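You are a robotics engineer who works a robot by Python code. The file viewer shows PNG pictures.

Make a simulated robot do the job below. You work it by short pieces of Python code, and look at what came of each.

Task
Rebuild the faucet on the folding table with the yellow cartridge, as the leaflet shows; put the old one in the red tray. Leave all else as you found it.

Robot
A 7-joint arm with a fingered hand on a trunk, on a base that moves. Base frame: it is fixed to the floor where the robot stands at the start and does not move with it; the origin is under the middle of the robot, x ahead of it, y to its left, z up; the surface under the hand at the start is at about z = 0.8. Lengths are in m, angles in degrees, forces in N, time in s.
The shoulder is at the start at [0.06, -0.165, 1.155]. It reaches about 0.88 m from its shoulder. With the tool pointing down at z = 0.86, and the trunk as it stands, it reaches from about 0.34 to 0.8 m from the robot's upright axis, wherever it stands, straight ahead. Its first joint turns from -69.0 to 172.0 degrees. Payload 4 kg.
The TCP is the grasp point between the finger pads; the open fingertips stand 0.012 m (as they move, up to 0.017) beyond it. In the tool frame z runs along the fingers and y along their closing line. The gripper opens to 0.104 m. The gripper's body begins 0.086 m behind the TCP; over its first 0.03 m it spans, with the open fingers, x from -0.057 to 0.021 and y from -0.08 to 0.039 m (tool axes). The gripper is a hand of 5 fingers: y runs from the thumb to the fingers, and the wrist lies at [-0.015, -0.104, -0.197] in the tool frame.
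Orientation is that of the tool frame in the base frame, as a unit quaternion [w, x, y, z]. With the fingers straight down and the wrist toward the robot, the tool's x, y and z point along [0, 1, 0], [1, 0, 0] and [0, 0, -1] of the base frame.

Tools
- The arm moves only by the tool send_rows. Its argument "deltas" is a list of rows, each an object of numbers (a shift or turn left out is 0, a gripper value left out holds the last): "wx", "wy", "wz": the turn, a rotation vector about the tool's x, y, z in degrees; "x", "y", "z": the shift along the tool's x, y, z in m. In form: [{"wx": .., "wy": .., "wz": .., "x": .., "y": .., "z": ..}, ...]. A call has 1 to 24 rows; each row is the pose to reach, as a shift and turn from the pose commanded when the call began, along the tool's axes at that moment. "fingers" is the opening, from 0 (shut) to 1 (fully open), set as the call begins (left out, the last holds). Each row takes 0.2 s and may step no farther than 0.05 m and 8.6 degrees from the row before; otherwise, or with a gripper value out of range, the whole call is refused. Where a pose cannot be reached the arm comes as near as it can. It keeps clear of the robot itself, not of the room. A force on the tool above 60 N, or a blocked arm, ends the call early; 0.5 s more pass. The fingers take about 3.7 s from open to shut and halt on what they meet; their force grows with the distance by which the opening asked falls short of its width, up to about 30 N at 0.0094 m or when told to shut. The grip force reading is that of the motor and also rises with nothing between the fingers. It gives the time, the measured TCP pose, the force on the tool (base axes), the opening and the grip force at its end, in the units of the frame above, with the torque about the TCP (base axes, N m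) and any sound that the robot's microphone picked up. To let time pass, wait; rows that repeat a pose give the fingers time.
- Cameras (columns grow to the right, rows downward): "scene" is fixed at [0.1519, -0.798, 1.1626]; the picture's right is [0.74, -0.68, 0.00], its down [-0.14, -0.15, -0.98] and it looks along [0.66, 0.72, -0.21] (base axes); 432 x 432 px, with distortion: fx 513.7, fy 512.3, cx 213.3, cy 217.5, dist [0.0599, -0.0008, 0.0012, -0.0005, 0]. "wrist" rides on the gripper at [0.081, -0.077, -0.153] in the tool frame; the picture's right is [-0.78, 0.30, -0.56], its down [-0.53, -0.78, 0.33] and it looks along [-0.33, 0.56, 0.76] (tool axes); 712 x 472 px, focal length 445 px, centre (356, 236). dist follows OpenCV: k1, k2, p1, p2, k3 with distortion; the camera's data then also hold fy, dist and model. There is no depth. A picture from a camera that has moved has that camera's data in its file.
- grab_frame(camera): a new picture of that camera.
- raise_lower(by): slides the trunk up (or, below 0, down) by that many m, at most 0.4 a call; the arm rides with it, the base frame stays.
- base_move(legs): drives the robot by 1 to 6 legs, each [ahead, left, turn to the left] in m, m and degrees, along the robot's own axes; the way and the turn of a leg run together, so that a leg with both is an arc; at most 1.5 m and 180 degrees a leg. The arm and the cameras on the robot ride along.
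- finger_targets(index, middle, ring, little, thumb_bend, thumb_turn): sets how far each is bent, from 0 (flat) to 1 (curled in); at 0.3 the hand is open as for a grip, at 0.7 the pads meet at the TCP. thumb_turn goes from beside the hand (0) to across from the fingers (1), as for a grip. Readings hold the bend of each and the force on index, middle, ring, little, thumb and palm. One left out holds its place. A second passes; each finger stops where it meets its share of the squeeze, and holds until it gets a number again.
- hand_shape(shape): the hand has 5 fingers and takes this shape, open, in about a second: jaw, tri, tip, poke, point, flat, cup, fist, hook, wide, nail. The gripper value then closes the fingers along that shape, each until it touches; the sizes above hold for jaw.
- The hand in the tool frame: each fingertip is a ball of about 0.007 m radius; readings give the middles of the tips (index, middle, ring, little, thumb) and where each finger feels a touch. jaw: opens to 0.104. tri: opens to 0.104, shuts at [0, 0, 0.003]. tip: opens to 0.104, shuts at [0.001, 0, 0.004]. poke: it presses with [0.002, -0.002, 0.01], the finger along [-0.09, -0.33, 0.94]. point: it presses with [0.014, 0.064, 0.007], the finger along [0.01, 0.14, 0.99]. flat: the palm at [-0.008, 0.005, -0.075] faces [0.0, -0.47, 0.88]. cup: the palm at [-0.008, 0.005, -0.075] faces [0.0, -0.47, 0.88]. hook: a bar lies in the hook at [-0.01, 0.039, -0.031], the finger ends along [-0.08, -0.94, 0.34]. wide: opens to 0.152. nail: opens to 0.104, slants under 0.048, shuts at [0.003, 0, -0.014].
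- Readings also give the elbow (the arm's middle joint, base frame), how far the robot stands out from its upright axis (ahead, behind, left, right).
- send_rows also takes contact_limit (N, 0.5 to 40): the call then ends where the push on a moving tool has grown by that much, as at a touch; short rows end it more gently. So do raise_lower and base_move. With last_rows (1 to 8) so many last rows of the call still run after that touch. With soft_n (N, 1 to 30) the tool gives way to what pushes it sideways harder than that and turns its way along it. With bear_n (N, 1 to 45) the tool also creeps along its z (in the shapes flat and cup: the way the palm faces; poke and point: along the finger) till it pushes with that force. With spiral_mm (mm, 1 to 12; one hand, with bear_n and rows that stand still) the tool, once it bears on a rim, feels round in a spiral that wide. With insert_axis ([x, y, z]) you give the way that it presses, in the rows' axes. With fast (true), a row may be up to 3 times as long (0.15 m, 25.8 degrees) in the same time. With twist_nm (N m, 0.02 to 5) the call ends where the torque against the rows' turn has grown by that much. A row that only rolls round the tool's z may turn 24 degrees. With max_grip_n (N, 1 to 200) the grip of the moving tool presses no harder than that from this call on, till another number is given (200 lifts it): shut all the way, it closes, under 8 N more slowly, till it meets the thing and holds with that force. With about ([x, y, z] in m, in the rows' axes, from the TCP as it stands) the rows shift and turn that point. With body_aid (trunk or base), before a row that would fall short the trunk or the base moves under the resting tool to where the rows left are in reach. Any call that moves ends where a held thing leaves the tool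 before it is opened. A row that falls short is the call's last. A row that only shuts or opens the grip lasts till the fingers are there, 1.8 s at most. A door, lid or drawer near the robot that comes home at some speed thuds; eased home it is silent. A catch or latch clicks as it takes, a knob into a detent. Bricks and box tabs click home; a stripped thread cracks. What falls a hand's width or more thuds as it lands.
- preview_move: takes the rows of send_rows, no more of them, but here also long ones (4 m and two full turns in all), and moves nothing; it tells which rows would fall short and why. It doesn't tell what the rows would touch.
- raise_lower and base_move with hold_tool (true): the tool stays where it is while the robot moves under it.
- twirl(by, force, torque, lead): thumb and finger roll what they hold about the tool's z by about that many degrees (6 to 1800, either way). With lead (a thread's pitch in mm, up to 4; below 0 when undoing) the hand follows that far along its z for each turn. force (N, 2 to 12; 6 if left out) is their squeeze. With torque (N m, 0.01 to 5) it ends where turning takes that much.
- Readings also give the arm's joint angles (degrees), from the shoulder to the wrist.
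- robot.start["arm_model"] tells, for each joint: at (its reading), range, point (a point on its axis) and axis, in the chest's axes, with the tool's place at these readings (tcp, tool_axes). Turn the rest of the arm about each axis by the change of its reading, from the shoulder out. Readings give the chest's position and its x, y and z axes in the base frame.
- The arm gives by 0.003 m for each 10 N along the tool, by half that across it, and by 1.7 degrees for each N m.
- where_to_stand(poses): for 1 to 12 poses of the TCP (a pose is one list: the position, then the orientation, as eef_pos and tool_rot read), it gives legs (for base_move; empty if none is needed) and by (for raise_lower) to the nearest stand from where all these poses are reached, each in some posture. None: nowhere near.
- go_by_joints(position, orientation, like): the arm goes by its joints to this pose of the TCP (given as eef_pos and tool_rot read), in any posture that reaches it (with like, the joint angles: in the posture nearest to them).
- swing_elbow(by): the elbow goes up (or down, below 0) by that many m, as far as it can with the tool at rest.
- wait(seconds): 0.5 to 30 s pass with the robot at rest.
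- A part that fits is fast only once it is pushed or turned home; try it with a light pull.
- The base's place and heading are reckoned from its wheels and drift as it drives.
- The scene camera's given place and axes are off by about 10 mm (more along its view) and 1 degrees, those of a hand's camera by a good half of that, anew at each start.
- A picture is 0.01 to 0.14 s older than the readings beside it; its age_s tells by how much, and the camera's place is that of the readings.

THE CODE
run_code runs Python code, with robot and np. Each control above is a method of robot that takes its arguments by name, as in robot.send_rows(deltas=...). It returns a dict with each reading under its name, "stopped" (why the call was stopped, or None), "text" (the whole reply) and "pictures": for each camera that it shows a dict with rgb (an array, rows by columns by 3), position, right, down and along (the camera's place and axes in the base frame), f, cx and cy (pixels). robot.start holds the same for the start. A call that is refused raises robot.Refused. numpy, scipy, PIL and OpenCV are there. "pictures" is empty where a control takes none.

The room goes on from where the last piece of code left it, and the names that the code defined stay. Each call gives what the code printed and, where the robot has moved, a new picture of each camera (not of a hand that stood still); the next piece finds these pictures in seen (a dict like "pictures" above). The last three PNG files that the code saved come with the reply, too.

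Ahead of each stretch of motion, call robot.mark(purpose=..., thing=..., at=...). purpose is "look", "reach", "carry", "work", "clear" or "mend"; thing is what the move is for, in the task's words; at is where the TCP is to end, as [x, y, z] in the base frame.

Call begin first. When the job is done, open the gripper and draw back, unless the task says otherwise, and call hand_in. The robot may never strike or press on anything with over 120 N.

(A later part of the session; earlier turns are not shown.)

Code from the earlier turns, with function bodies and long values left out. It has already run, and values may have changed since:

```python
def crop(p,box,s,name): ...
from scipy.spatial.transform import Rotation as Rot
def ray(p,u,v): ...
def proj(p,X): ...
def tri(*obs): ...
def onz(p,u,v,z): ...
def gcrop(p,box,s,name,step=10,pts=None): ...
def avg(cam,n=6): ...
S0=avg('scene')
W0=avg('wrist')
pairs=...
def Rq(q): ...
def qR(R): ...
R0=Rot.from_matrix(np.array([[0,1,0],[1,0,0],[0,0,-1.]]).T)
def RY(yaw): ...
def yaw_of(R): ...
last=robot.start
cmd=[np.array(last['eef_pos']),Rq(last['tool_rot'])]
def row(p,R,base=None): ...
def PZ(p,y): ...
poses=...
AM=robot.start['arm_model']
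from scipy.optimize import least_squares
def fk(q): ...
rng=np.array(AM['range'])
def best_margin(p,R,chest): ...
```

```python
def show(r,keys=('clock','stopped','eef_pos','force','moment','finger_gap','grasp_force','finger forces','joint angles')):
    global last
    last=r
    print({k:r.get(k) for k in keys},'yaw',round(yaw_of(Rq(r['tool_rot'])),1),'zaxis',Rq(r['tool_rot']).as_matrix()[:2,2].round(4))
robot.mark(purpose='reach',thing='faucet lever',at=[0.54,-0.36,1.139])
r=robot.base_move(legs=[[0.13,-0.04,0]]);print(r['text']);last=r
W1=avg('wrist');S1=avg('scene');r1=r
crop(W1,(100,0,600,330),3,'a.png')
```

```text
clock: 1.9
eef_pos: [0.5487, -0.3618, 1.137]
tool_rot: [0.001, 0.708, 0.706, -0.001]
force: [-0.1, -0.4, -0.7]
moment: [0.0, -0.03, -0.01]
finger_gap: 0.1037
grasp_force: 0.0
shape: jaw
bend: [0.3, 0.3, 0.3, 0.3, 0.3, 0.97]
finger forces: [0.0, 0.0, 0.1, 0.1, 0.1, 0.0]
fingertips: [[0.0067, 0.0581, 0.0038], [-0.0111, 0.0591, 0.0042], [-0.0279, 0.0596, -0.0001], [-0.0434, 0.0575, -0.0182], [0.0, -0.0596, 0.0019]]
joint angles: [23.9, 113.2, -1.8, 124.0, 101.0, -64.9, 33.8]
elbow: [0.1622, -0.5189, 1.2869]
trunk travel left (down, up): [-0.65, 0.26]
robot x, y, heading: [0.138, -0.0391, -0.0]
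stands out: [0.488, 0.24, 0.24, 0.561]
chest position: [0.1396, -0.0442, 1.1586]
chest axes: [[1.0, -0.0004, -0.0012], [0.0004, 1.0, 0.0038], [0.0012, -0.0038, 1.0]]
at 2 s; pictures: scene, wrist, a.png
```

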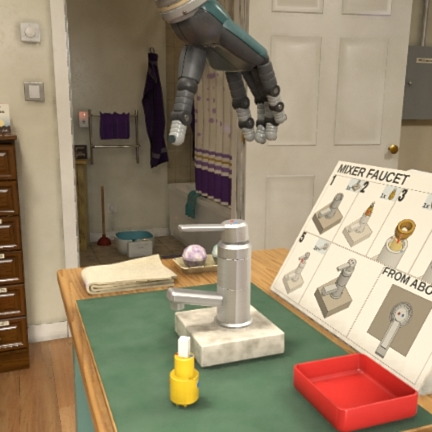

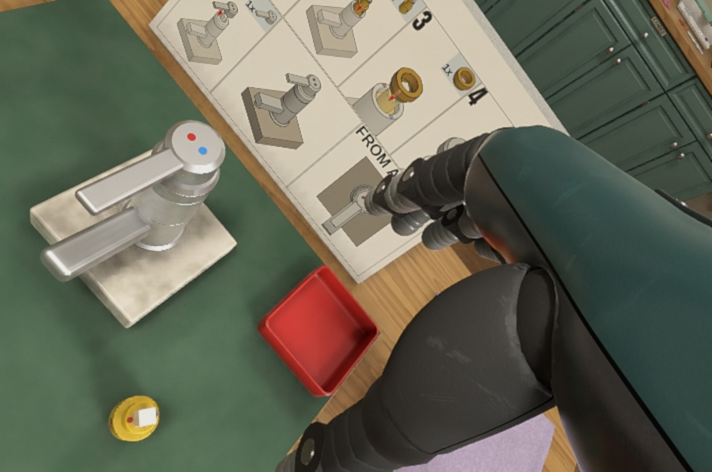

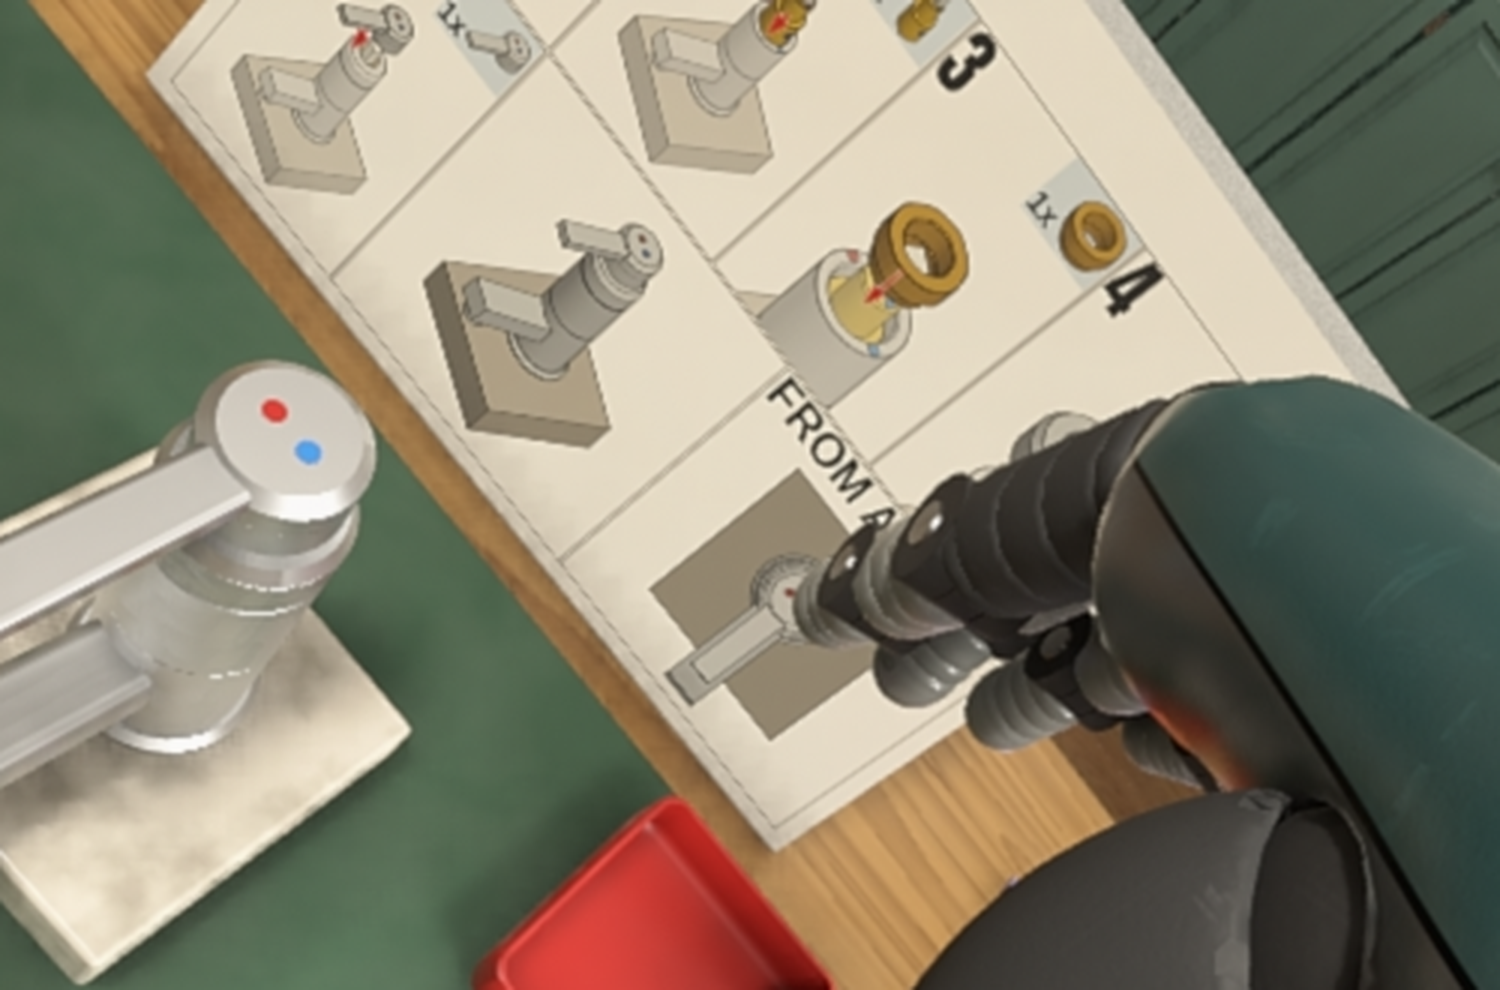

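```python
gcrop(W1,(20,110,250,335),5,'a.png')
gcrop(W1,(100,385,170,450),14,'b.png',5)
gcrop(S1,(150,60,300,160),8,'c.png',10,pts=proj(S1,np.array(r1['eef_pos'])+Rq(r1['tool_rot']).apply(np.array(r1['fingertips']))))
for W,r in((W0,robot.start),(W1,r1)):
    R=Rq(r['tool_rot']); print(R.inv().apply(W['position']-r['eef_pos']),R.inv().apply([W['right'],W['down'],W['along']]))
print(W1['position'],W1['right'],W1['down'],W1['along'])
rr=robot.grab_frame(camera='wrist');print(rr['text'],rr.keys())
```

```text
[ 0.08195351 -0.07673275 -0.15203275] [[-0.77724626  0.29439766 -0.55600234]
 [-0.53395118 -0.7761913   0.3354087 ]
 [-0.33287427  0.55754692  0.76044692]]
[ 0.08105296 -0.0758302  -0.1531302 ] [[-0.77743155  0.29769821 -0.55410179]
 [-0.53485824 -0.77648874  0.33321126]
 [-0.33097372  0.55534155  0.76284155]]
[ 0.4731 -0.2801  1.2899] [ 0.2955 -0.7767  0.5563] [-0.778  -0.5336 -0.3317] [ 0.5544 -0.3347 -0.7619]
taken dict_keys(['stopped', 'text', 'taken', 'pictures'])
at 2 s; pictures: a.png, b.png, c.png
```

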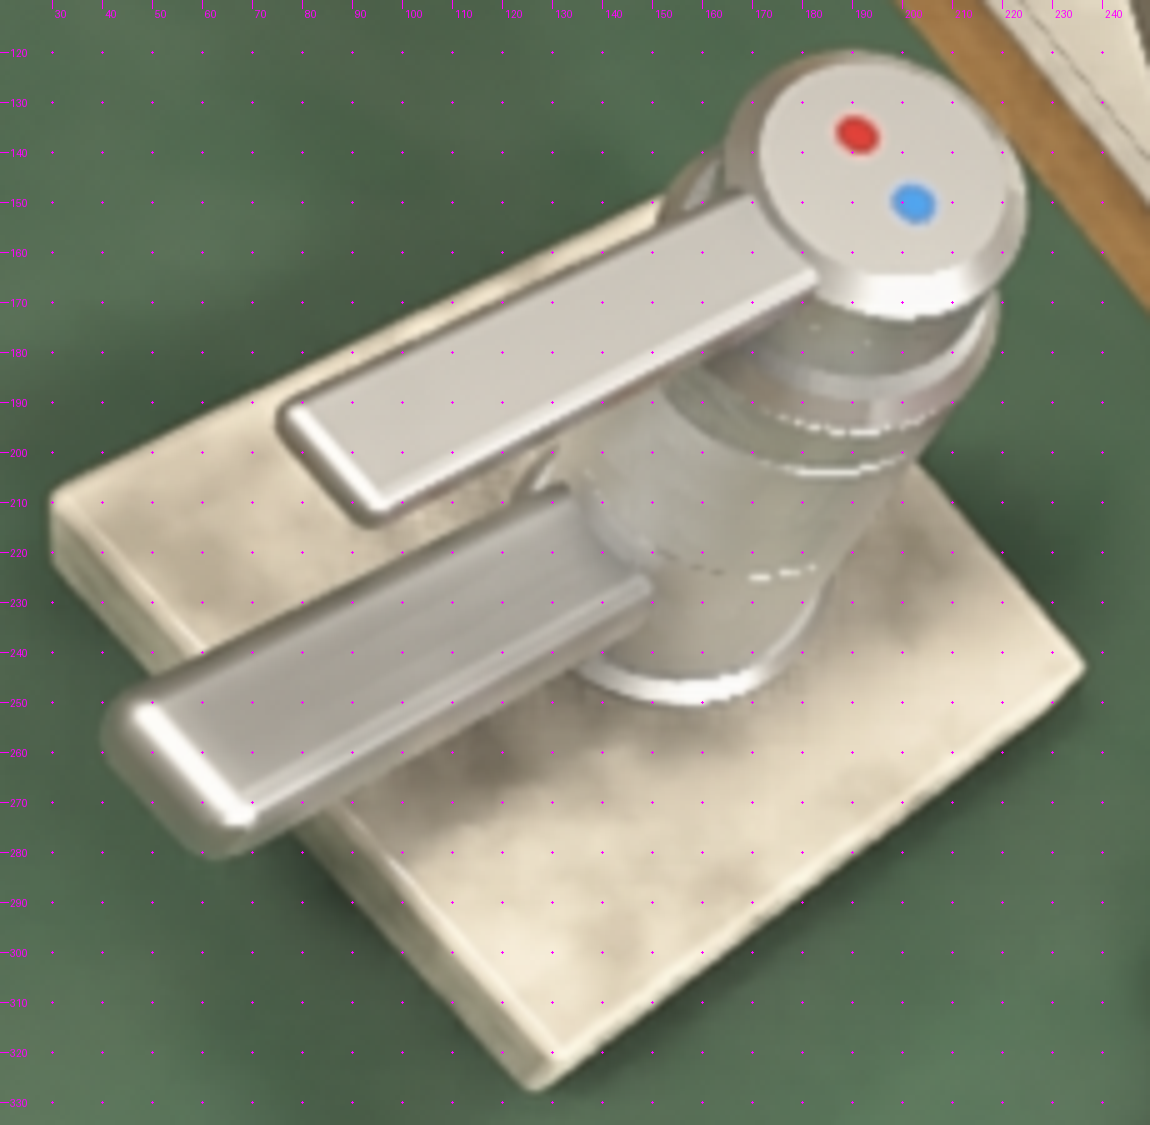

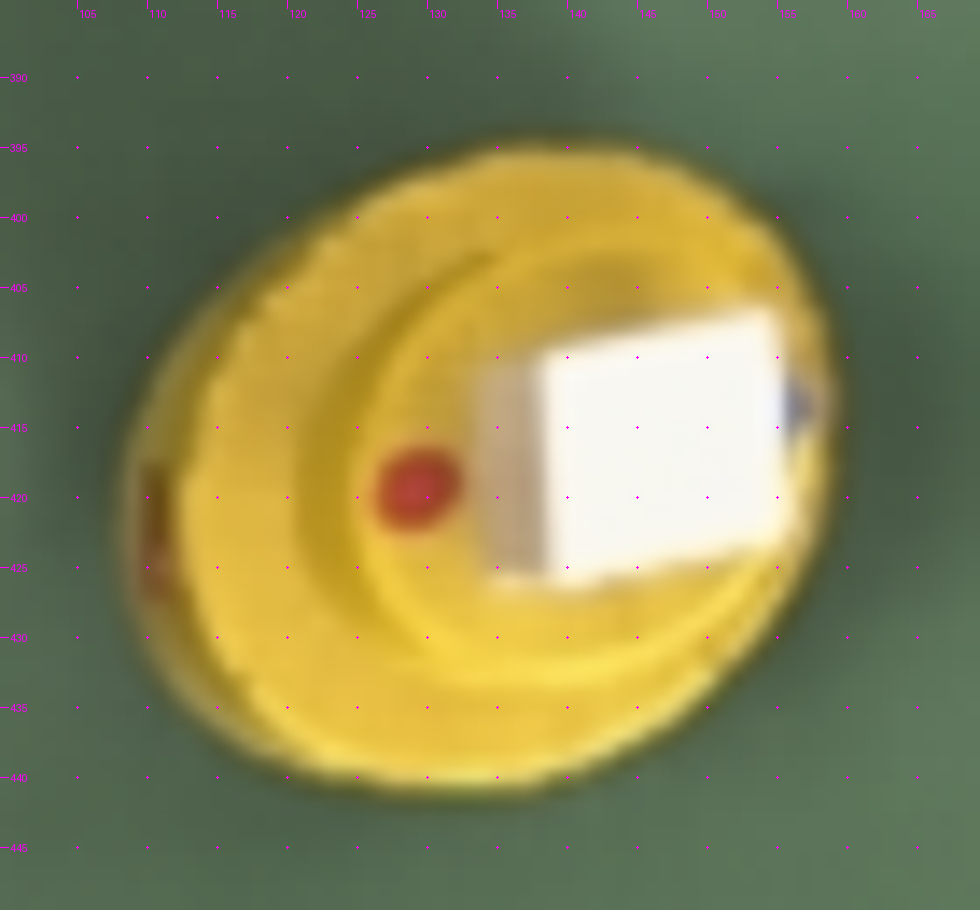

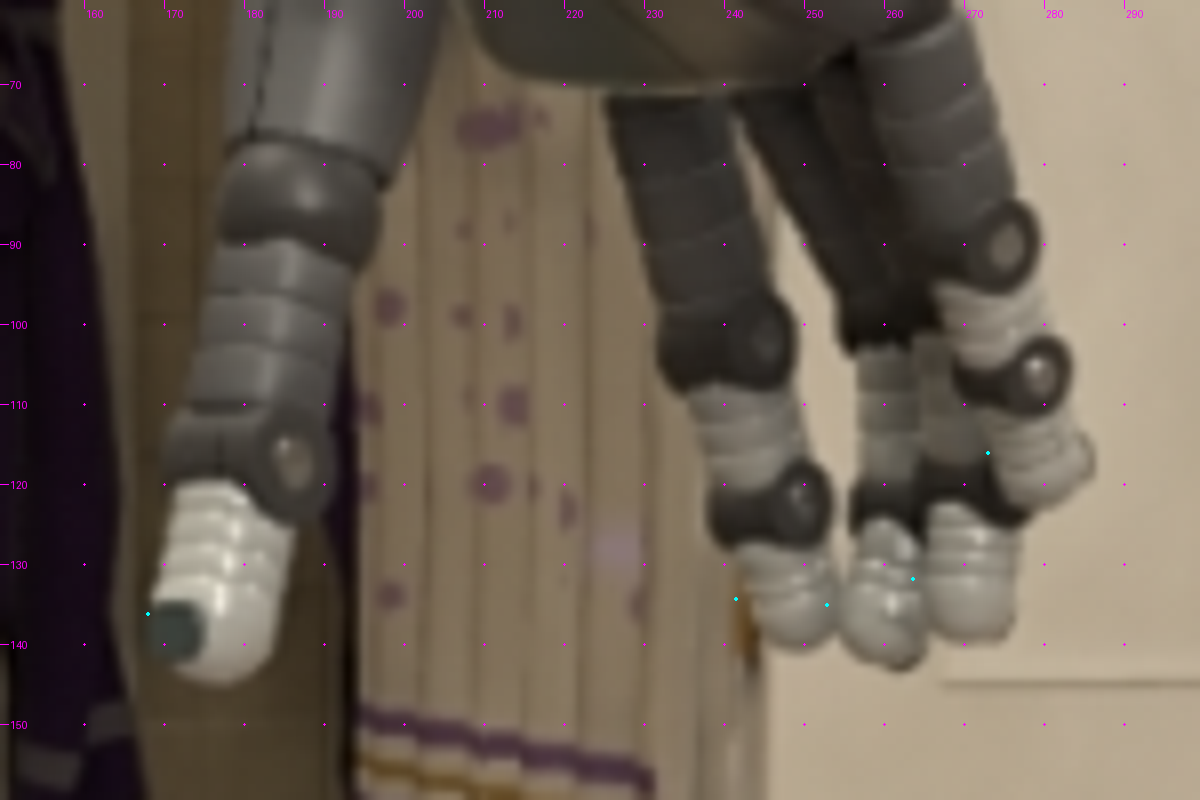

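```python
def cur(): return [np.array(last['eef_pos']),Rq(last['tool_rot'])]
from scipy.spatial.transform import Slerp
def path_rows(wps,step=0.035,astep=7.5,nmin=2,blend=0.025,base=None):
    """wps: list of (pos,yaw or Rot); rounded corners, eased ends"""
    b=base or cur()
    Ps=[b[0]]+[np.array(w[0],float) for w in wps]
    Rs=[b[1]]+[w[1] if isinstance(w[1],Rot) else RY(w[1]) for w in wps]
    L=[max(np.linalg.norm(Ps[i+1]-Ps[i])/step,np.degrees((Rs[i].inv()*Rs[i+1]).magnitude())/astep,1e-3) for i in range(len(wps))]
    T=np.r_[0,np.cumsum(L)];sl=Slerp(T,Rot.concatenate(Rs));Pa=np.array(Ps)
    def at(t):
        w=min(blend/step,t,T[-1]-t);ts=np.clip(t+np.linspace(-w,w,9),0,T[-1])
        return np.array([np.interp(ts,T,Pa[:,k]).mean() for k in range(3)]),sl(ts).mean()
    n=max(nmin,int(np.ceil(T[-1]+1.0)))
    w=np.ones(n)
    if n>2: w[0]=w[-1]=0.5
    ts=np.cumsum(w)/w.sum()*T[-1]
    return [row(*at(min(t,T[-1])),base=b) for t in ts]
def go(wps,step=0.035,astep=7.5,nmin=2,blend=0.025,check=True,**kw):
    rows=path_rows(wps,step,astep,nmin,blend)
    assert len(rows)<=24,len(rows)
    if check:
        t=robot.preview_move(deltas=rows)['text']
        if not t.startswith('every row'): print('PREVIEW',t); raise RuntimeError('short')
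    r=robot.send_rows(deltas=rows,**kw);show(r);extra(r);return r
def extra(r):
    known=('clock','eef_pos','tool_rot','force','moment','finger_gap','grasp_force','shape','bend','finger forces','fingertips','joint angles','elbow','trunk travel','robot x','stands out','chest')
    for l in r['text'].split('\n'):
        if not l.startswith(known): print('  >',l)
robot.mark(purpose='reach',thing='faucet lever',at=[0.682,-0.265,0.985])
r=robot.hand_shape(shape='tri');show(r);print(r['fingertips'],r['bend'])
r=go([((0.62,-0.31,1.10),34)],fingers=0.7)
r2=r;W2=avg('wrist');S2=avg('scene');print(r['fingertips'])
crop(W2,(330,0,712,250),4,'a.png')
```

```text
{'clock': 2.8, 'stopped': None, 'eef_pos': [0.5486, -0.3616, 1.1374], 'force': [0.6, 0.1, -0.6], 'moment': [-0.01, -0.01, 0.04], 'finger_gap': 0.1024, 'grasp_force': 0.1, 'finger forces': [0.0, 0.1, 0.1, 0.0, 0.0, 0.0], 'joint angles': [24.0, 113.3, -1.8, 124.0, 101.0, -64.9, 33.9]} yaw -0.2 zaxis [-0.     -0.0028]
[[0.0087, 0.058, 0.0033], [-0.0087, 0.0593, 0.0044], [-0.0252, -0.0066, -0.0529], [-0.0357, -0.009, -0.0542], [0.0, -0.0596, 0.0019]] [0.31, 0.3, 0.93, 0.92, 0.3, 0.97]
{'clock': 5.1, 'stopped': None, 'eef_pos': [0.621, -0.3083, 1.1008], 'force': [1.0, -0.5, -0.1], 'moment': [-0.04, -0.03, -0.03], 'finger_gap': 0.0727, 'grasp_force': 0.0, 'finger forces': [0.0, 0.0, 0.0, 0.1, 0.1, 0.0], 'joint angles': [-14.1, 114.5, 23.3, 111.0, 119.1, -51.8, -7.2]} yaw 34.2 zaxis [0. 0.]
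  > joints allow a turn about the tool's z of: [170.0, -150.0]
[[0.0086, 0.0428, 0.0032], [-0.0087, 0.0431, 0.0048], [-0.0258, -0.0068, -0.0561], [-0.0359, -0.008, -0.061], [0.0001, -0.0435, 0.0023]]
at 5 s; pictures: scene, wrist, a.png
```

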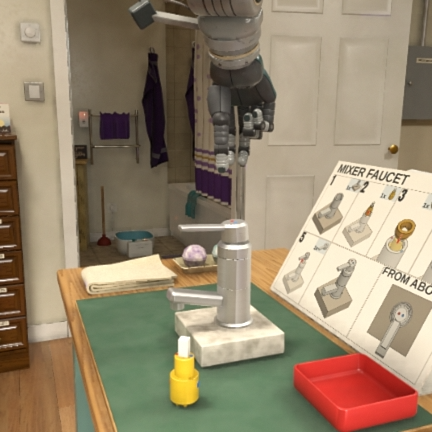

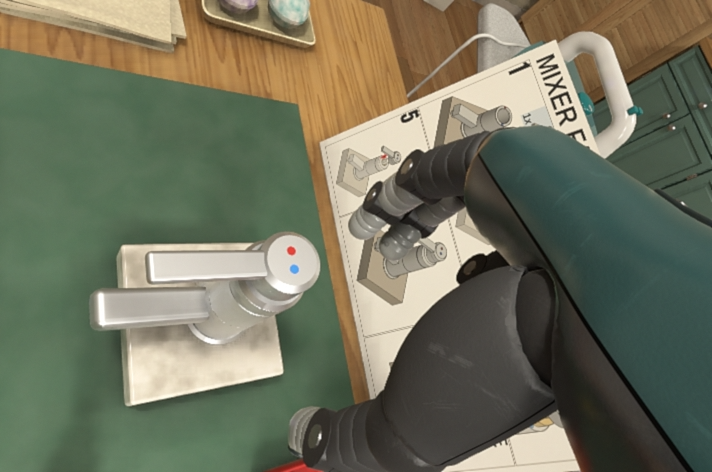

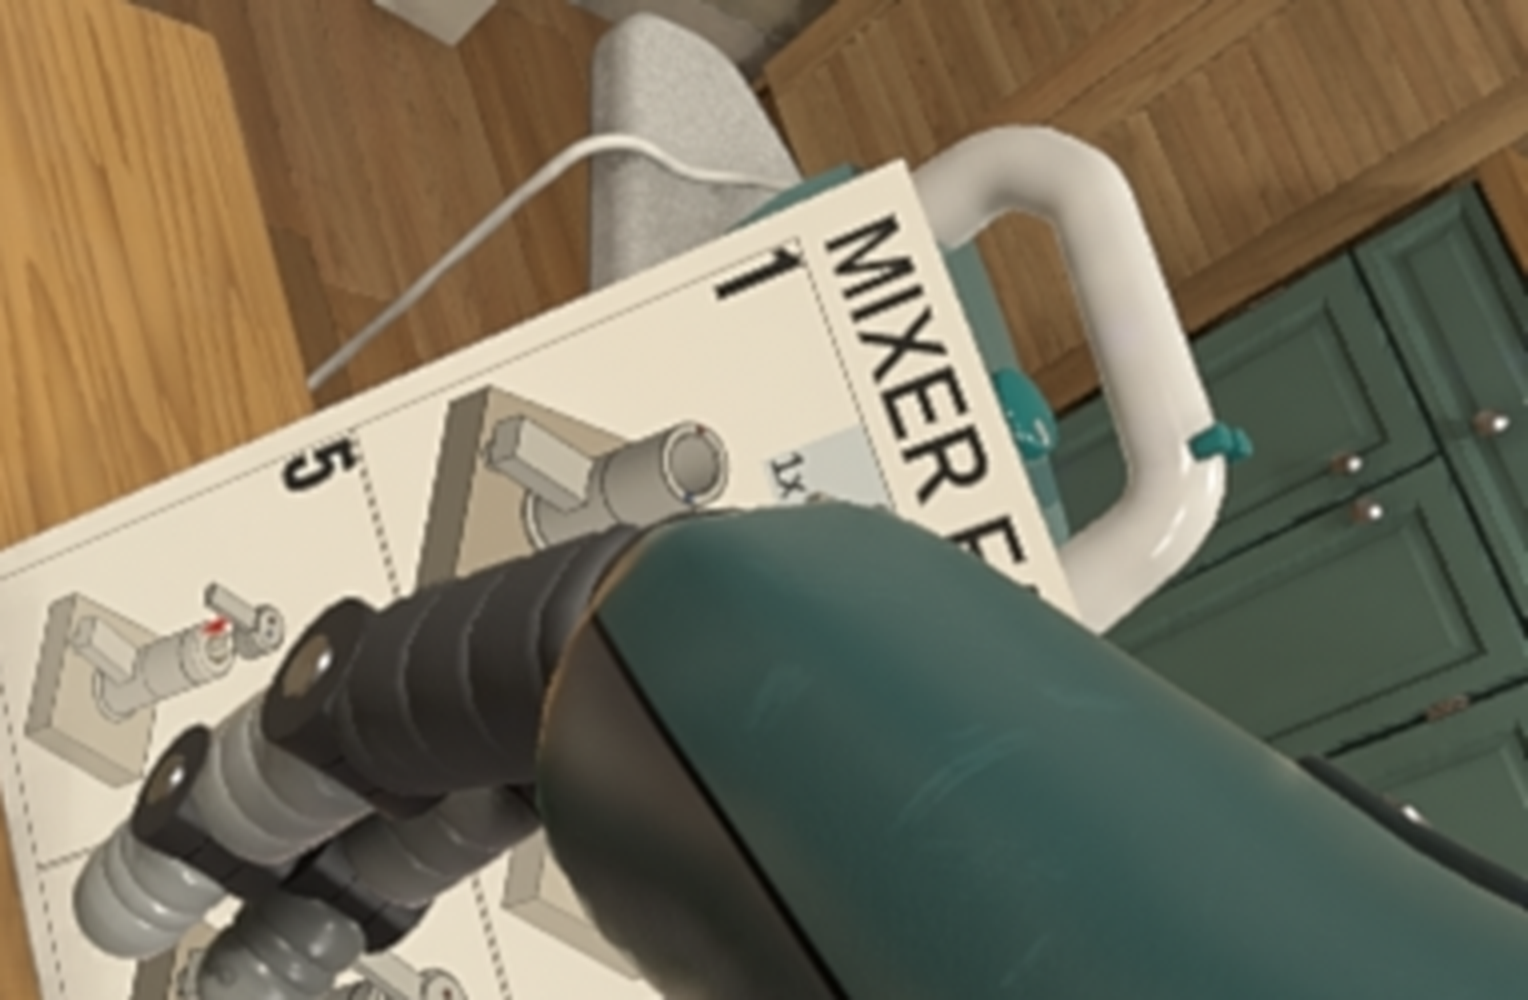

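```python
def blob(p,uv,col,rad=8):
    u,v=int(round(uv[0])),int(round(uv[1]));a=p['rgb'][v-rad:v+rad+1,u-rad:u+rad+1].astype(float)
    s={'r':a[...,0]-a[...,1],'b':a[...,2]-a[...,0]}[col]
    s=s-np.median(s);w=np.clip(s-0.35*s.max(),0,None)
    yy,xx=np.mgrid[-rad:rad+1,-rad:rad+1]
    return (round(u+(w*xx).sum()/w.sum(),2),round(v+(w*yy).sum()/w.sum(),2))
a=tri((W1,*blob(W1,(191,136),'r')),(W2,*blob(W2,(291,251),'r')));b=tri((W1,*blob(W1,(202,150),'b')),(W2,*blob(W2,(295,269),'b')));print(a,b)
a=tri((W0,*blob(W0,(308,66),'r')),(W2,*blob(W2,(291,251),'r')));b=tri((W0,*blob(W0,(316,77),'b')),(W2,*blob(W2,(295,269),'b')));print(a,b)
r=go([((0.679,-0.262,1.04),68.6)])
r3=r;W3=avg('wrist');S3=avg('scene');print(r['fingertips'])
gcrop(W2,(80,220,330,420),5,'a.png')
```

```text
(array([ 0.6428, -0.2621,  1.044 ]), [0.002, 0.002]) (array([ 0.6331, -0.2723,  1.0532]), [0.002, 0.002])
(array([ 0.6648, -0.2589,  1.0095]), [0.0022, 0.0022]) (array([ 0.66  , -0.2702,  1.01  ]), [0.0022, 0.0022])
{'clock': 6.9, 'stopped': None, 'eef_pos': [0.6779, -0.2624, 1.0389], 'force': [0.0, 0.7, -0.8], 'moment': [-0.01, -0.01, 0.01], 'finger_gap': 0.0727, 'grasp_force': 0.1, 'finger forces': [0.0, 0.0, 0.1, 0.0, 0.1, 0.2], 'joint angles': [-47.9, 123.7, 43.8, 92.5, 142.0, -55.6, -55.2]} yaw 68.6 zaxis [-0.0005  0.0082]
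  > joints allow a turn about the tool's z of: [170.0, -90.0]
[[0.0086, 0.0428, 0.0032], [-0.0087, 0.0431, 0.0048], [-0.0258, -0.0068, -0.0561], [-0.0359, -0.008, -0.061], [0.0001, -0.0435, 0.0023]]
at 7 s; pictures: scene, wrist, a.png
```

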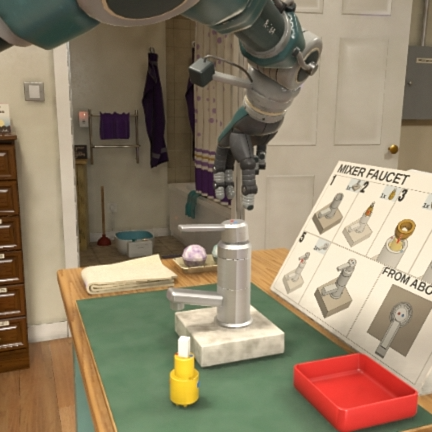

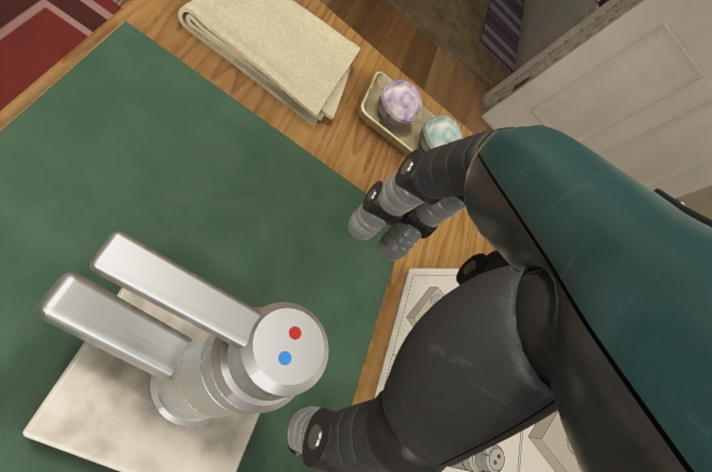

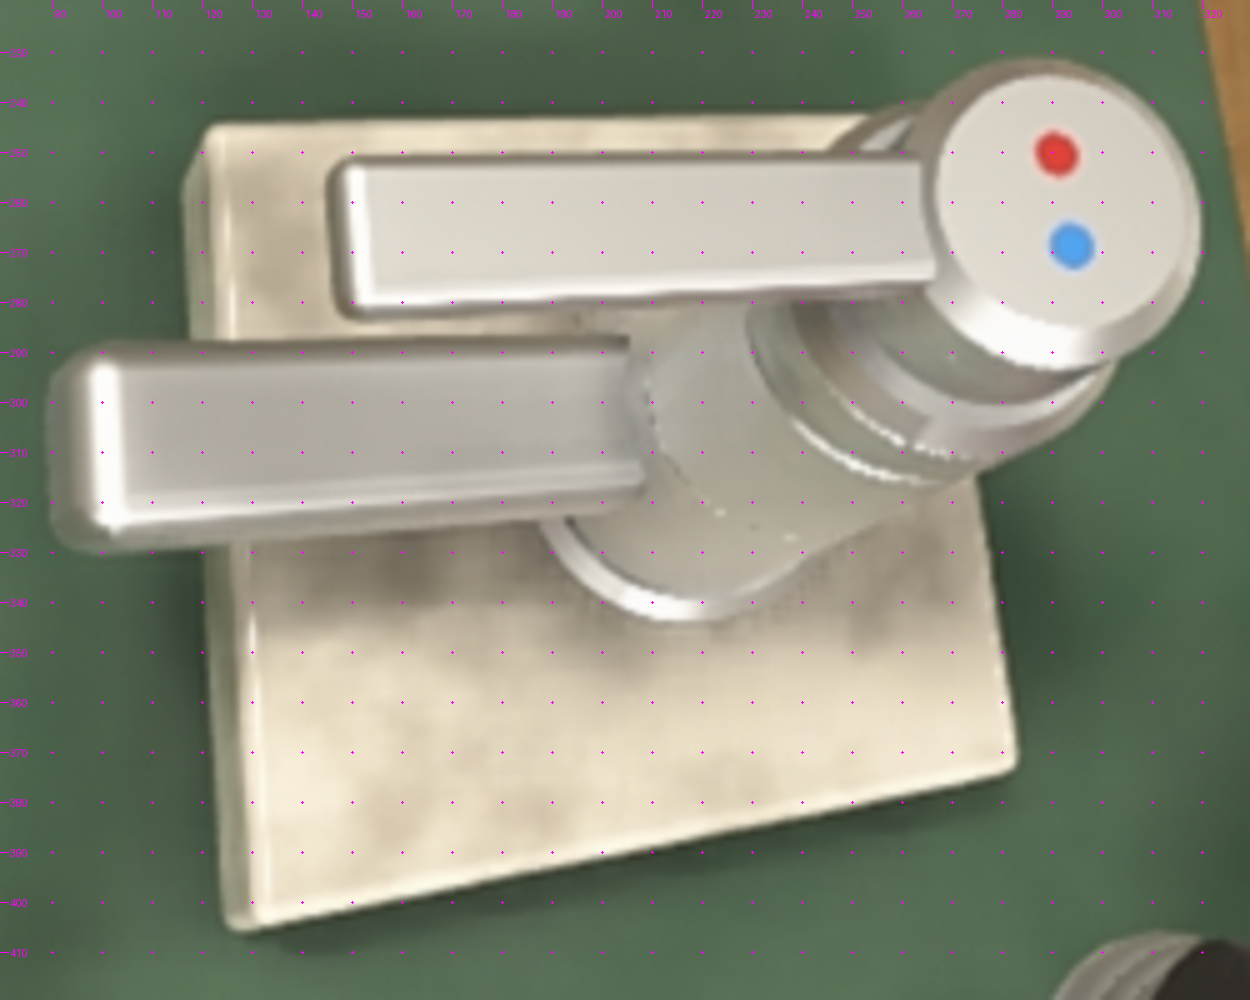

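```python
def tipsW(r): return np.array(r['eef_pos'])+Rq(r['tool_rot']).apply(np.array(r['fingertips']))
gcrop(S3,(200,160,280,240),12,'a.png',5,pts=proj(S3,tipsW(r3)))
gcrop(S2,(200,120,280,185),12,'b.png',5,pts=proj(S2,tipsW(r2)))
gcrop(W3,(270,180,450,472),5,'c.png',10,pts=proj(W3,tipsW(r3)))
for W,r in((W2,r2),(W3,r3)):
    R=Rq(r['tool_rot']); print(R.inv().apply(W['position']-r['eef_pos']),R.inv().apply([W['right'],W['down'],W['along']]))
    print(W['position'],r['pictures']['wrist']['position'],r['tool_rot'])
    W=r['pictures']['wrist'];print(R.inv().apply(W['position']-r['eef_pos']),R.inv().apply([W['right'],W['down'],W['along']]))
print(seen['wrist']['position'],robot.grab_frame(camera='wrist')['pictures']['wrist']['position'])
```

```text
[ 0.08194811 -0.07573135 -0.1513    ] [[-0.77690703  0.29799784 -0.5546    ]
 [-0.5348627  -0.77709622  0.3318    ]
 [-0.33218973  0.55434162  0.7631    ]]
Traceback (most recent call last):
  File "code10", line 8, in <module>
    print(W['position'],r['pictures']['wrist']['position'],r['tool_rot'])
                        ~~~~~~~~~~~~~^^^^^^^^^
KeyError: 'wrist'
at 7 s; pictures: a.png, b.png, c.png
```

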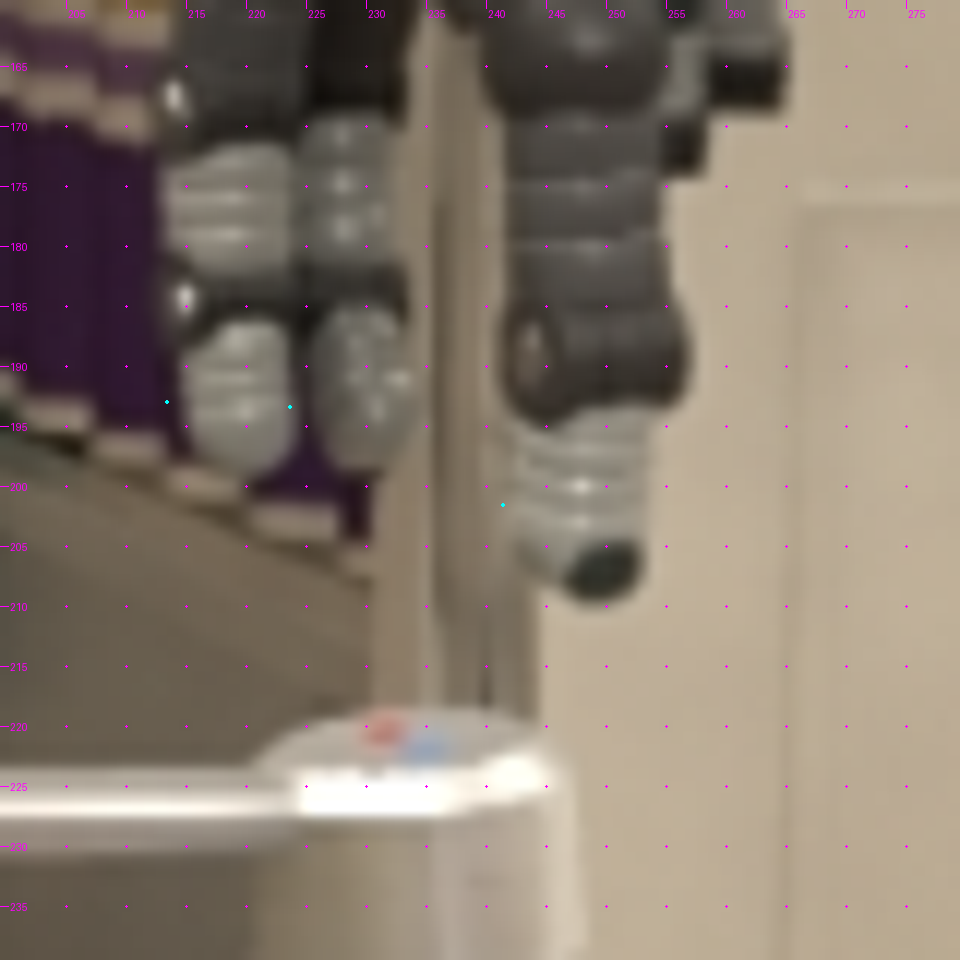

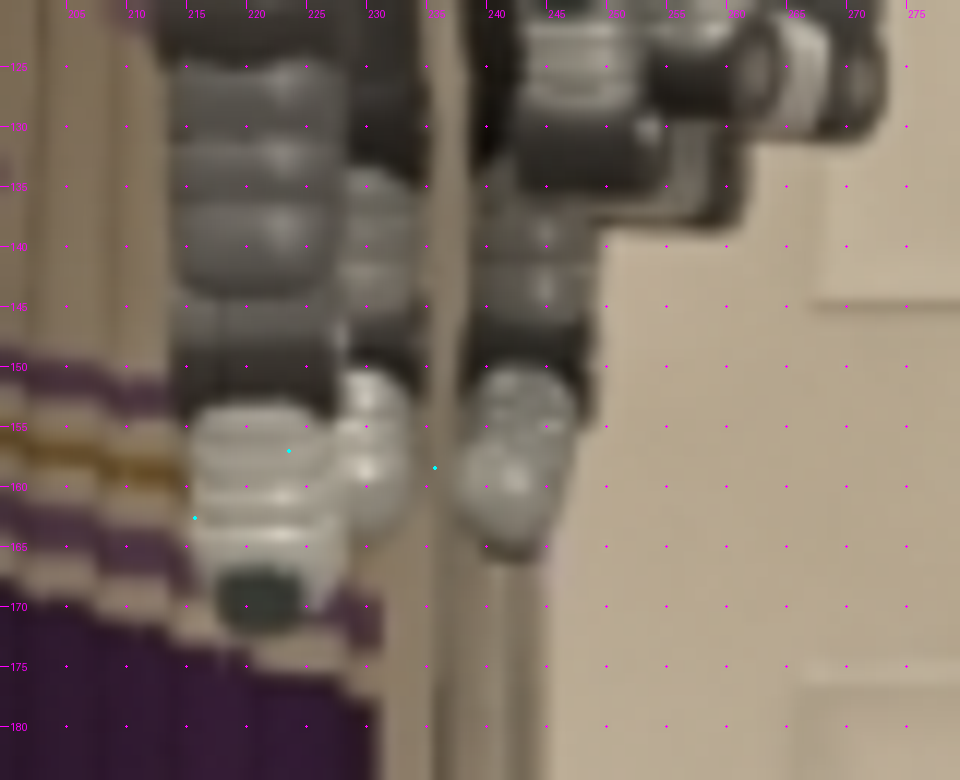

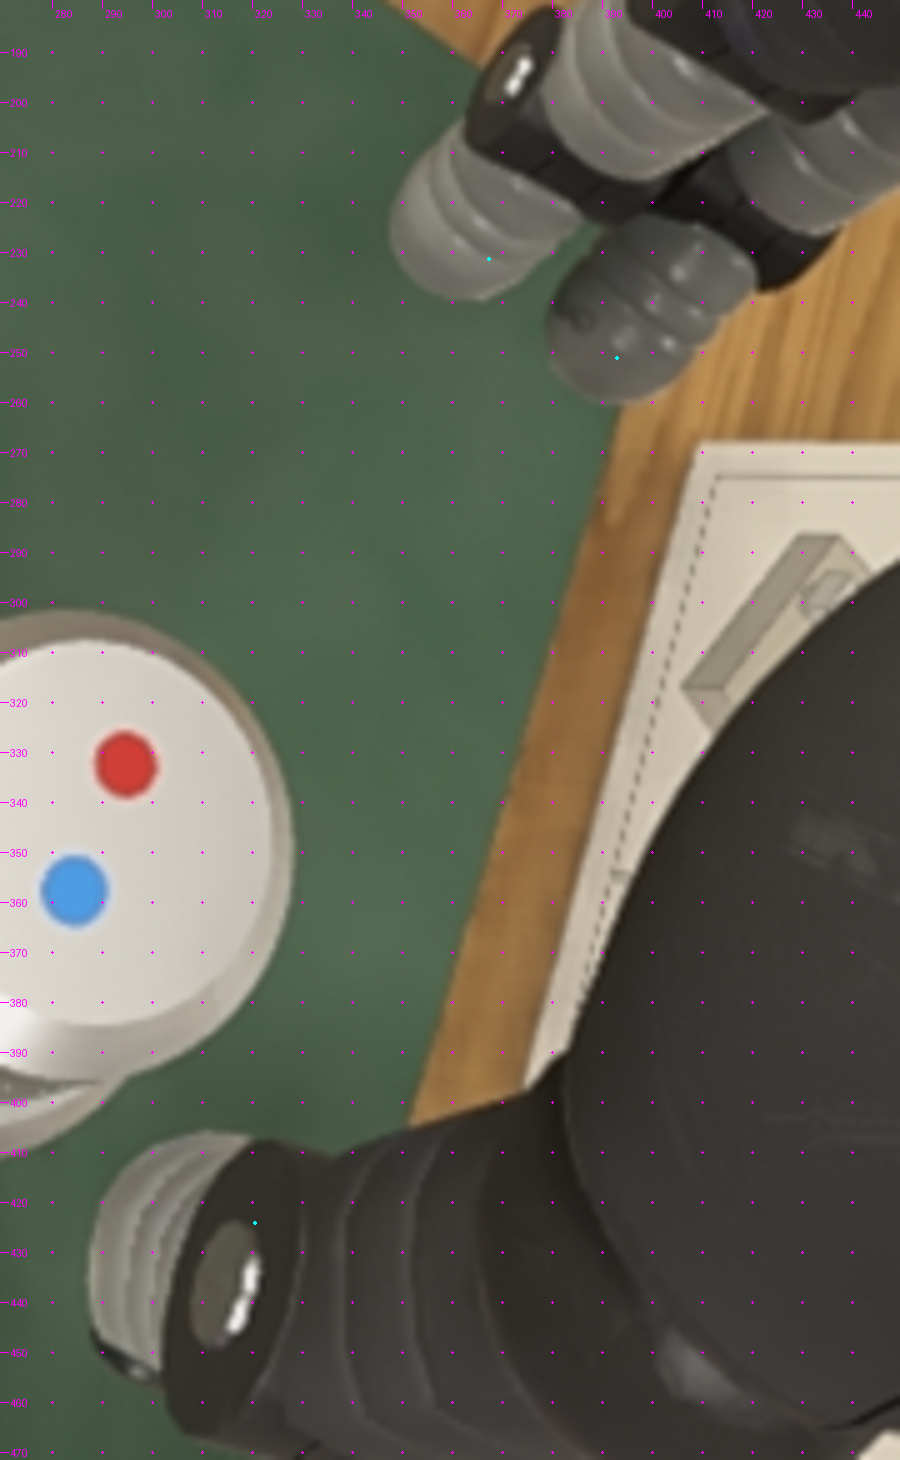

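```python
def Rc(p): return np.array([p['right'],p['down'],p['along']]).T
rel=[(Rq(r['tool_rot']).inv().apply(W['position']-r['eef_pos']),Rq(r['tool_rot']).inv()*Rot.from_matrix(Rc(W))) for W,r in((W0,robot.start),(W1,r1),(W2,r2),(W3,r3))]
for a,b in rel: print(a.round(4),b.as_matrix().T.round(3).tolist())
CT_R=Rot.concatenate([b for a,b in rel]).mean();CT_p=np.array([0.0812,-0.0767,-0.1527])
def tcp_cam(W):
    R=Rot.from_matrix(Rc(W))*CT_R.inv(); return W['position']-R.apply(CT_p),R
for W in (W0,W1,W2,W3):
    p,R=tcp_cam(W);print(p.round(4),yaw_of(R),R.as_matrix()[:2,2])
def fixcam(p,x):
    q=dict(p);M=Rc(p);q['position']=p['position']+M@x[:3];M=M@Rot.from_rotvec(x[3:6]).as_matrix()
    q['right'],q['down'],q['along']=M.T;return q
def shift(p,x):
    q=dict(p);Rz=Rot.from_euler('z',x[2]);q['position']=Rz.apply(p['position'])+[x[0],x[1],0]
    for k in('right','down','along'):q[k]=Rz.apply(p[k])
    return q
views={'S':S0,'W0':W0,'W1':W1,'W2':W2,'W3':W3}
LM={'red':{'S':(231.5,220.5),'W0':blob(W0,(308,66),'r'),'W1':blob(W1,(191,136),'r'),'W2':blob(W2,(291,251),'r'),'W3':blob(W3,(295,332),'r',11)},
'blue':{'S':(234.8,222.0),'W0':blob(W0,(316,77),'b'),'W1':blob(W1,(202,150),'b'),'W2':blob(W2,(295,269),'b'),'W3':blob(W3,(284,358),'b',11)},
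'slab_tl':{'S':(174.7,312),'W0':(160.8,134.0),'W1':(30.5,208.5),'W2':(121.5,244.6)},
'slab_tn':{'S':(201.5,346.7),'W0':(239.8,229),'W1':(131,324.5),'W2':(131,404.5),'W3':(23,433)},
'slab_tr':{'S':(283.8,332.3),'W0':(312,175.6),'W1':(236.8,242.8),'W2':(283,373.7)},
'slab_bn':{'S':(201.5,366.5),'W0':(230.5,237.8),'W1':(126,328)},
'cred':{'S':(176.2,353.6),'W0':(250,295.6),'W1':(129.2,419.4)},
'cstem':{'S':(183.5,337.6),'W0':(267.1,289.5),'W1':(147,416.5)},
'leaf':{'S':(269.7,288.3),'W1':(148.3,24.3),'W2':(320,142.5),'W3':(408.8,267.7)},
'matfl':{'S':(77,300),'W3':(127,21.5)}}
KP=[] # known points: (view, X, uv, sigma)
def tipsC(W,r):
    p,R=tcp_cam(W);return p+R.apply(np.array(r['fingertips']))
t=tipsC(W1,r1);KP+=[('S',t[0],(248.7,135.2),1),('S',t[1],(260,136.5),1),('S',t[2],(271,133.8),1),('S',t[4],(176.3,138),1)]
t=tipsC(W2,r2);KP+=[('S',t[0],(229.7,159.5),1),('S',t[1],(242.2,160.5),1),('S',t[4],(222,165),1)]
t=tipsC(W3,r3);KP+=[('S',t[0],(219.7,194.5),1),('S',t[1],(229.8,194.5),1),('S',t[4],(247.7,203.3),1),('W3',t[0],(363,224.5),5),('W3',t[1],(393.5,245.5),5)]
def BA():
    global cw,cs,LX
    names=list(LM)
    X0=np.array([tri(*[(views[k],*uv) for k,uv in LM[n].items()])[0] for n in names])
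    def cams(x):
        return {k:(fixcam(v,x[6:12]) if k=='S' else shift(fixcam(v,x[:6]),x[12:15]) if k=='W0' else fixcam(v,x[:6])) for k,v in views.items()}
    def res(x):
        C=cams(x);X=x[15:].reshape(-1,3);o=[]
        for n,Xi in zip(names,X):
            s=0.4 if ('red' in n or 'blue' in n) else 0.9
            for k,uv in LM[n].items(): o+=list((proj(C[k],Xi)-uv)/s)
        for k,Xi,uv,s in KP: o+=list((proj(C[k],Xi)-uv)/s)
        return np.r_[o,x[:3]/0.004,x[3:6]/0.009,x[6:9]/0.008,x[9:12]/0.015,x[12:14]/0.004,x[14]/0.008]
    s=least_squares(res,np.r_[np.zeros(15),X0.ravel()],x_scale=0.001,loss='soft_l1')
    sd=np.sqrt(np.diag(np.linalg.inv(s.jac.T@s.jac)))
    cw,cs=s.x[:6],s.x[6:12];LX=dict(zip(names,s.x[15:].reshape(-1,3)))
    print('cw',cw.round(4),sd[:6].round(4),'\ncs',cs.round(4),'odo',s.x[12:15].round(4),'cost',s.cost)
    C=cams(s.x)
    for i,n in enumerate(names): print(n,LX[n].round(4),sd[15+3*i:18+3*i].round(4),{k:(proj(C[k],LX[n])-uv).round(1).tolist() for k,uv in LM[n].items()})
    print([(k,(proj(C[k],Xi)-uv).round(1).tolist()) for k,Xi,uv,_ in KP])
BA()
```

```text
[ 0.082  -0.0767 -0.152 ] [[-0.777, 0.294, -0.556], [-0.534, -0.776, 0.335], [-0.333, 0.558, 0.76]]
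[ 0.0811 -0.0758 -0.1531] [[-0.777, 0.298, -0.554], [-0.535, -0.776, 0.333], [-0.331, 0.555, 0.763]]
[ 0.0819 -0.0757 -0.1513] [[-0.777, 0.298, -0.555], [-0.535, -0.777, 0.332], [-0.332, 0.554, 0.763]]
[ 0.0819 -0.0765 -0.1524] [[-0.776, 0.296, -0.558], [-0.534, -0.778, 0.331], [-0.336, 0.555, 0.761]]
[ 0.4089 -0.3187  1.1382] -0.18953043216901524 [ 0.00291523 -0.00227969]
[ 0.5496 -0.3616  1.1372] -0.09331382145624463 [-0.00068963 -0.00109495]
[ 0.6211 -0.3071  1.0992] 34.2473642403002 [-0.0018237  -0.00052097]
[ 0.6778 -0.2624  1.0388] 68.4871746722734 [0.00205134 0.00677494]
cw [ 0.0019  0.0026  0.0112 -0.0009 -0.0043  0.0002] [0.001  0.0009 0.0012 0.0035 0.0031 0.0036] 
cs [ 0.0007 -0.0005 -0.0021  0.0014 -0.0133 -0.0101] odo [ 0.0032 -0.0007 -0.0008] cost 15.237516887979567
red [ 0.6687 -0.2633  1.0038] [0.0007 0.0007 0.001 ] {'S': [-0.0, -0.1], 'W0': [-0.0, -0.0], 'W1': [0.0, 0.5], 'W2': [0.1, -0.6], 'W3': [-0.0, 0.1]}
blue [ 0.6644 -0.2744  1.0038] [0.0007 0.0007 0.0009] {'S': [-0.2, 0.0], 'W0': [0.0, -0.0], 'W1': [0.0, 0.5], 'W2': [0.1, -0.7], 'W3': [0.0, 0.1]}
slab_tl [ 0.6222 -0.1843  0.8475] [0.001  0.001  0.0023] {'S': [0.0, 0.0], 'W0': [0.3, 0.3], 'W1': [-0.3, 0.2], 'W2': [0.2, -0.3]}
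slab_tn [ 0.5767 -0.303   0.8456] [0.0009 0.0007 0.0021] {'S': [-0.1, 0.3], 'W0': [-0.6, -0.2], 'W1': [0.2, -2.5], 'W2': [0.1, -2.1], 'W3': [-1.2, 1.0]}
slab_tr [ 0.6949 -0.3491  0.8481] [0.0015 0.0012 0.0021] {'S': [0.2, -0.1], 'W0': [0.5, 0.2], 'W1': [0.1, 0.6], 'W2': [-0.2, -1.2]}
slab_bn [ 0.5765 -0.3033  0.817 ] [0.0011 0.001  0.0024] {'S': [-0.2, 0.0], 'W0': [-0.1, -0.0], 'W1': [0.2, -0.0]}
cred [ 0.5052 -0.3401  0.8735] [0.0008 0.0008 0.0019] {'S': [0.2, -0.0], 'W0': [-0.0, -0.1], 'W1': [-0.1, 0.1]}
cstem [ 0.5101 -0.3474  0.8952] [0.0009 0.0009 0.002 ] {'S': [-0.2, 0.0], 'W0': [0.2, 0.1], 'W1': [-0.1, -0.2]}
leaf [ 0.909  -0.1299  0.8061] [0.0033 0.0026 0.0038] {'S': [-0.0, -0.1], 'W1': [0.2, -0.1], 'W2': [-0.5, -0.9], 'W3': [-0.1, 0.8]}
matfl [0.5735 0.0524 0.8123] [0.0015 0.0036 0.0037] {'S': [-0.2, -0.1], 'W3': [0.0, 0.1]}
[('S', [0.2, 0.6]), ('S', [0.1, 0.2]), ('S', [-0.0, -0.2]), ('S', [-0.5, -0.9]), ('S', [0.2, 0.1]), ('S', [-0.2, 0.6]), ('S', [-0.0, 0.1]), ('S', [0.3, -0.2]), ('S', [0.4, 0.2]), ('S', [-0.0, -0.2]), ('W3', [2.4, 0.6]), ('W3', [-1.0, 0.6])]
at 7 s; pictures: none, as the robot has not moved
```

```python
def FW(p): return fixcam(p,cw)
def FS(p): return fixcam(p,cs)
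def circ(c,r,z,n=48):
    a=np.linspace(0,2*np.pi,n,endpoint=False);return np.stack([c[0]+r*np.cos(a),c[1]+r*np.sin(a),np.full(n,z)],1)
def fitcirc(p,uvs,z):
    X=np.array([ (lambda o,d:o+d*(z-o[2])/d[2])(*ray(p,*uv)) for uv in uvs])[:,:2]
    A=np.c_[2*X,np.ones(len(X))];s=np.linalg.lstsq(A,(X**2).sum(1),rcond=None)[0]
    r=np.sqrt(s[2]+s[0]**2+s[1]**2);return s[:2].round(4),round(r,4),round(np.abs(np.linalg.norm(X-s[:2],axis=1)-r).max(),4)
from scipy.ndimage import map_coordinates,gaussian_filter
def edgecirc(p,c,r,z,dr=0.0015,angs=None,sign=0):
    g=p['rgb'].astype(float);uvs=[]
    for a in np.radians(angs if angs is not None else np.arange(0,360,10)):
        rs=np.linspace(r-dr,r+dr,41);uv=proj(p,np.stack([c[0]+rs*np.cos(a),c[1]+rs*np.sin(a),np.full(41,z)],1))
        v=np.stack([map_coordinates(g[...,k],[uv[:,1],uv[:,0]],order=1) for k in range(3)],1)
        d=np.gradient(gaussian_filter(v,(2,0)),axis=0)
        d=np.linalg.norm(d,axis=1) if sign==0 else sign*d.sum(1)
        uvs.append(uv[d.argmax()])
    return fitcirc(p,uvs,z),np.array(uvs)
for W in (W1,W2,W3):
    f,uvs=edgecirc(FW(W),(0.6660,-0.2687),0.0170,1.0035,0.002,sign=-1,angs=list(range(-40,200,10)));print(f)
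AX=np.array(f[0])
pts=np.vstack([circ(AX,0.0255,0.953),circ(AX,0.0255,0.906),circ(AX,0.0255,0.970),circ(AX,0.0205,0.977),circ(AX,0.017,1.0035)])
gcrop(FS(S3),(205,210,265,335),10,'a.png',5,pts=proj(FS(S3),pts))
gcrop(FW(W3),(30,220,340,440),4,'b.png',10,pts=np.vstack([proj(FW(W3),pts)]))
d=LX['red']-LX['blue'];print(np.degrees(np.arctan2(d[1],d[0])))
d=LX['slab_tl']-LX['slab_tn'];print(np.degrees(np.arctan2(d[1],d[0])))
d=LX['slab_tn']-LX['slab_tr'];print(np.degrees(np.arctan2(d[1],d[0])))
```

```text
(array([ 0.6669, -0.2692]), np.float64(0.0172), np.float64(0.0006))
(array([ 0.6666, -0.2696]), np.float64(0.0173), np.float64(0.0014))
(array([ 0.6667, -0.2692]), np.float64(0.0169), np.float64(0.0004))
68.83864188945111
69.04606081149197
158.68085140170322
at 7 s; pictures: a.png, b.png
```

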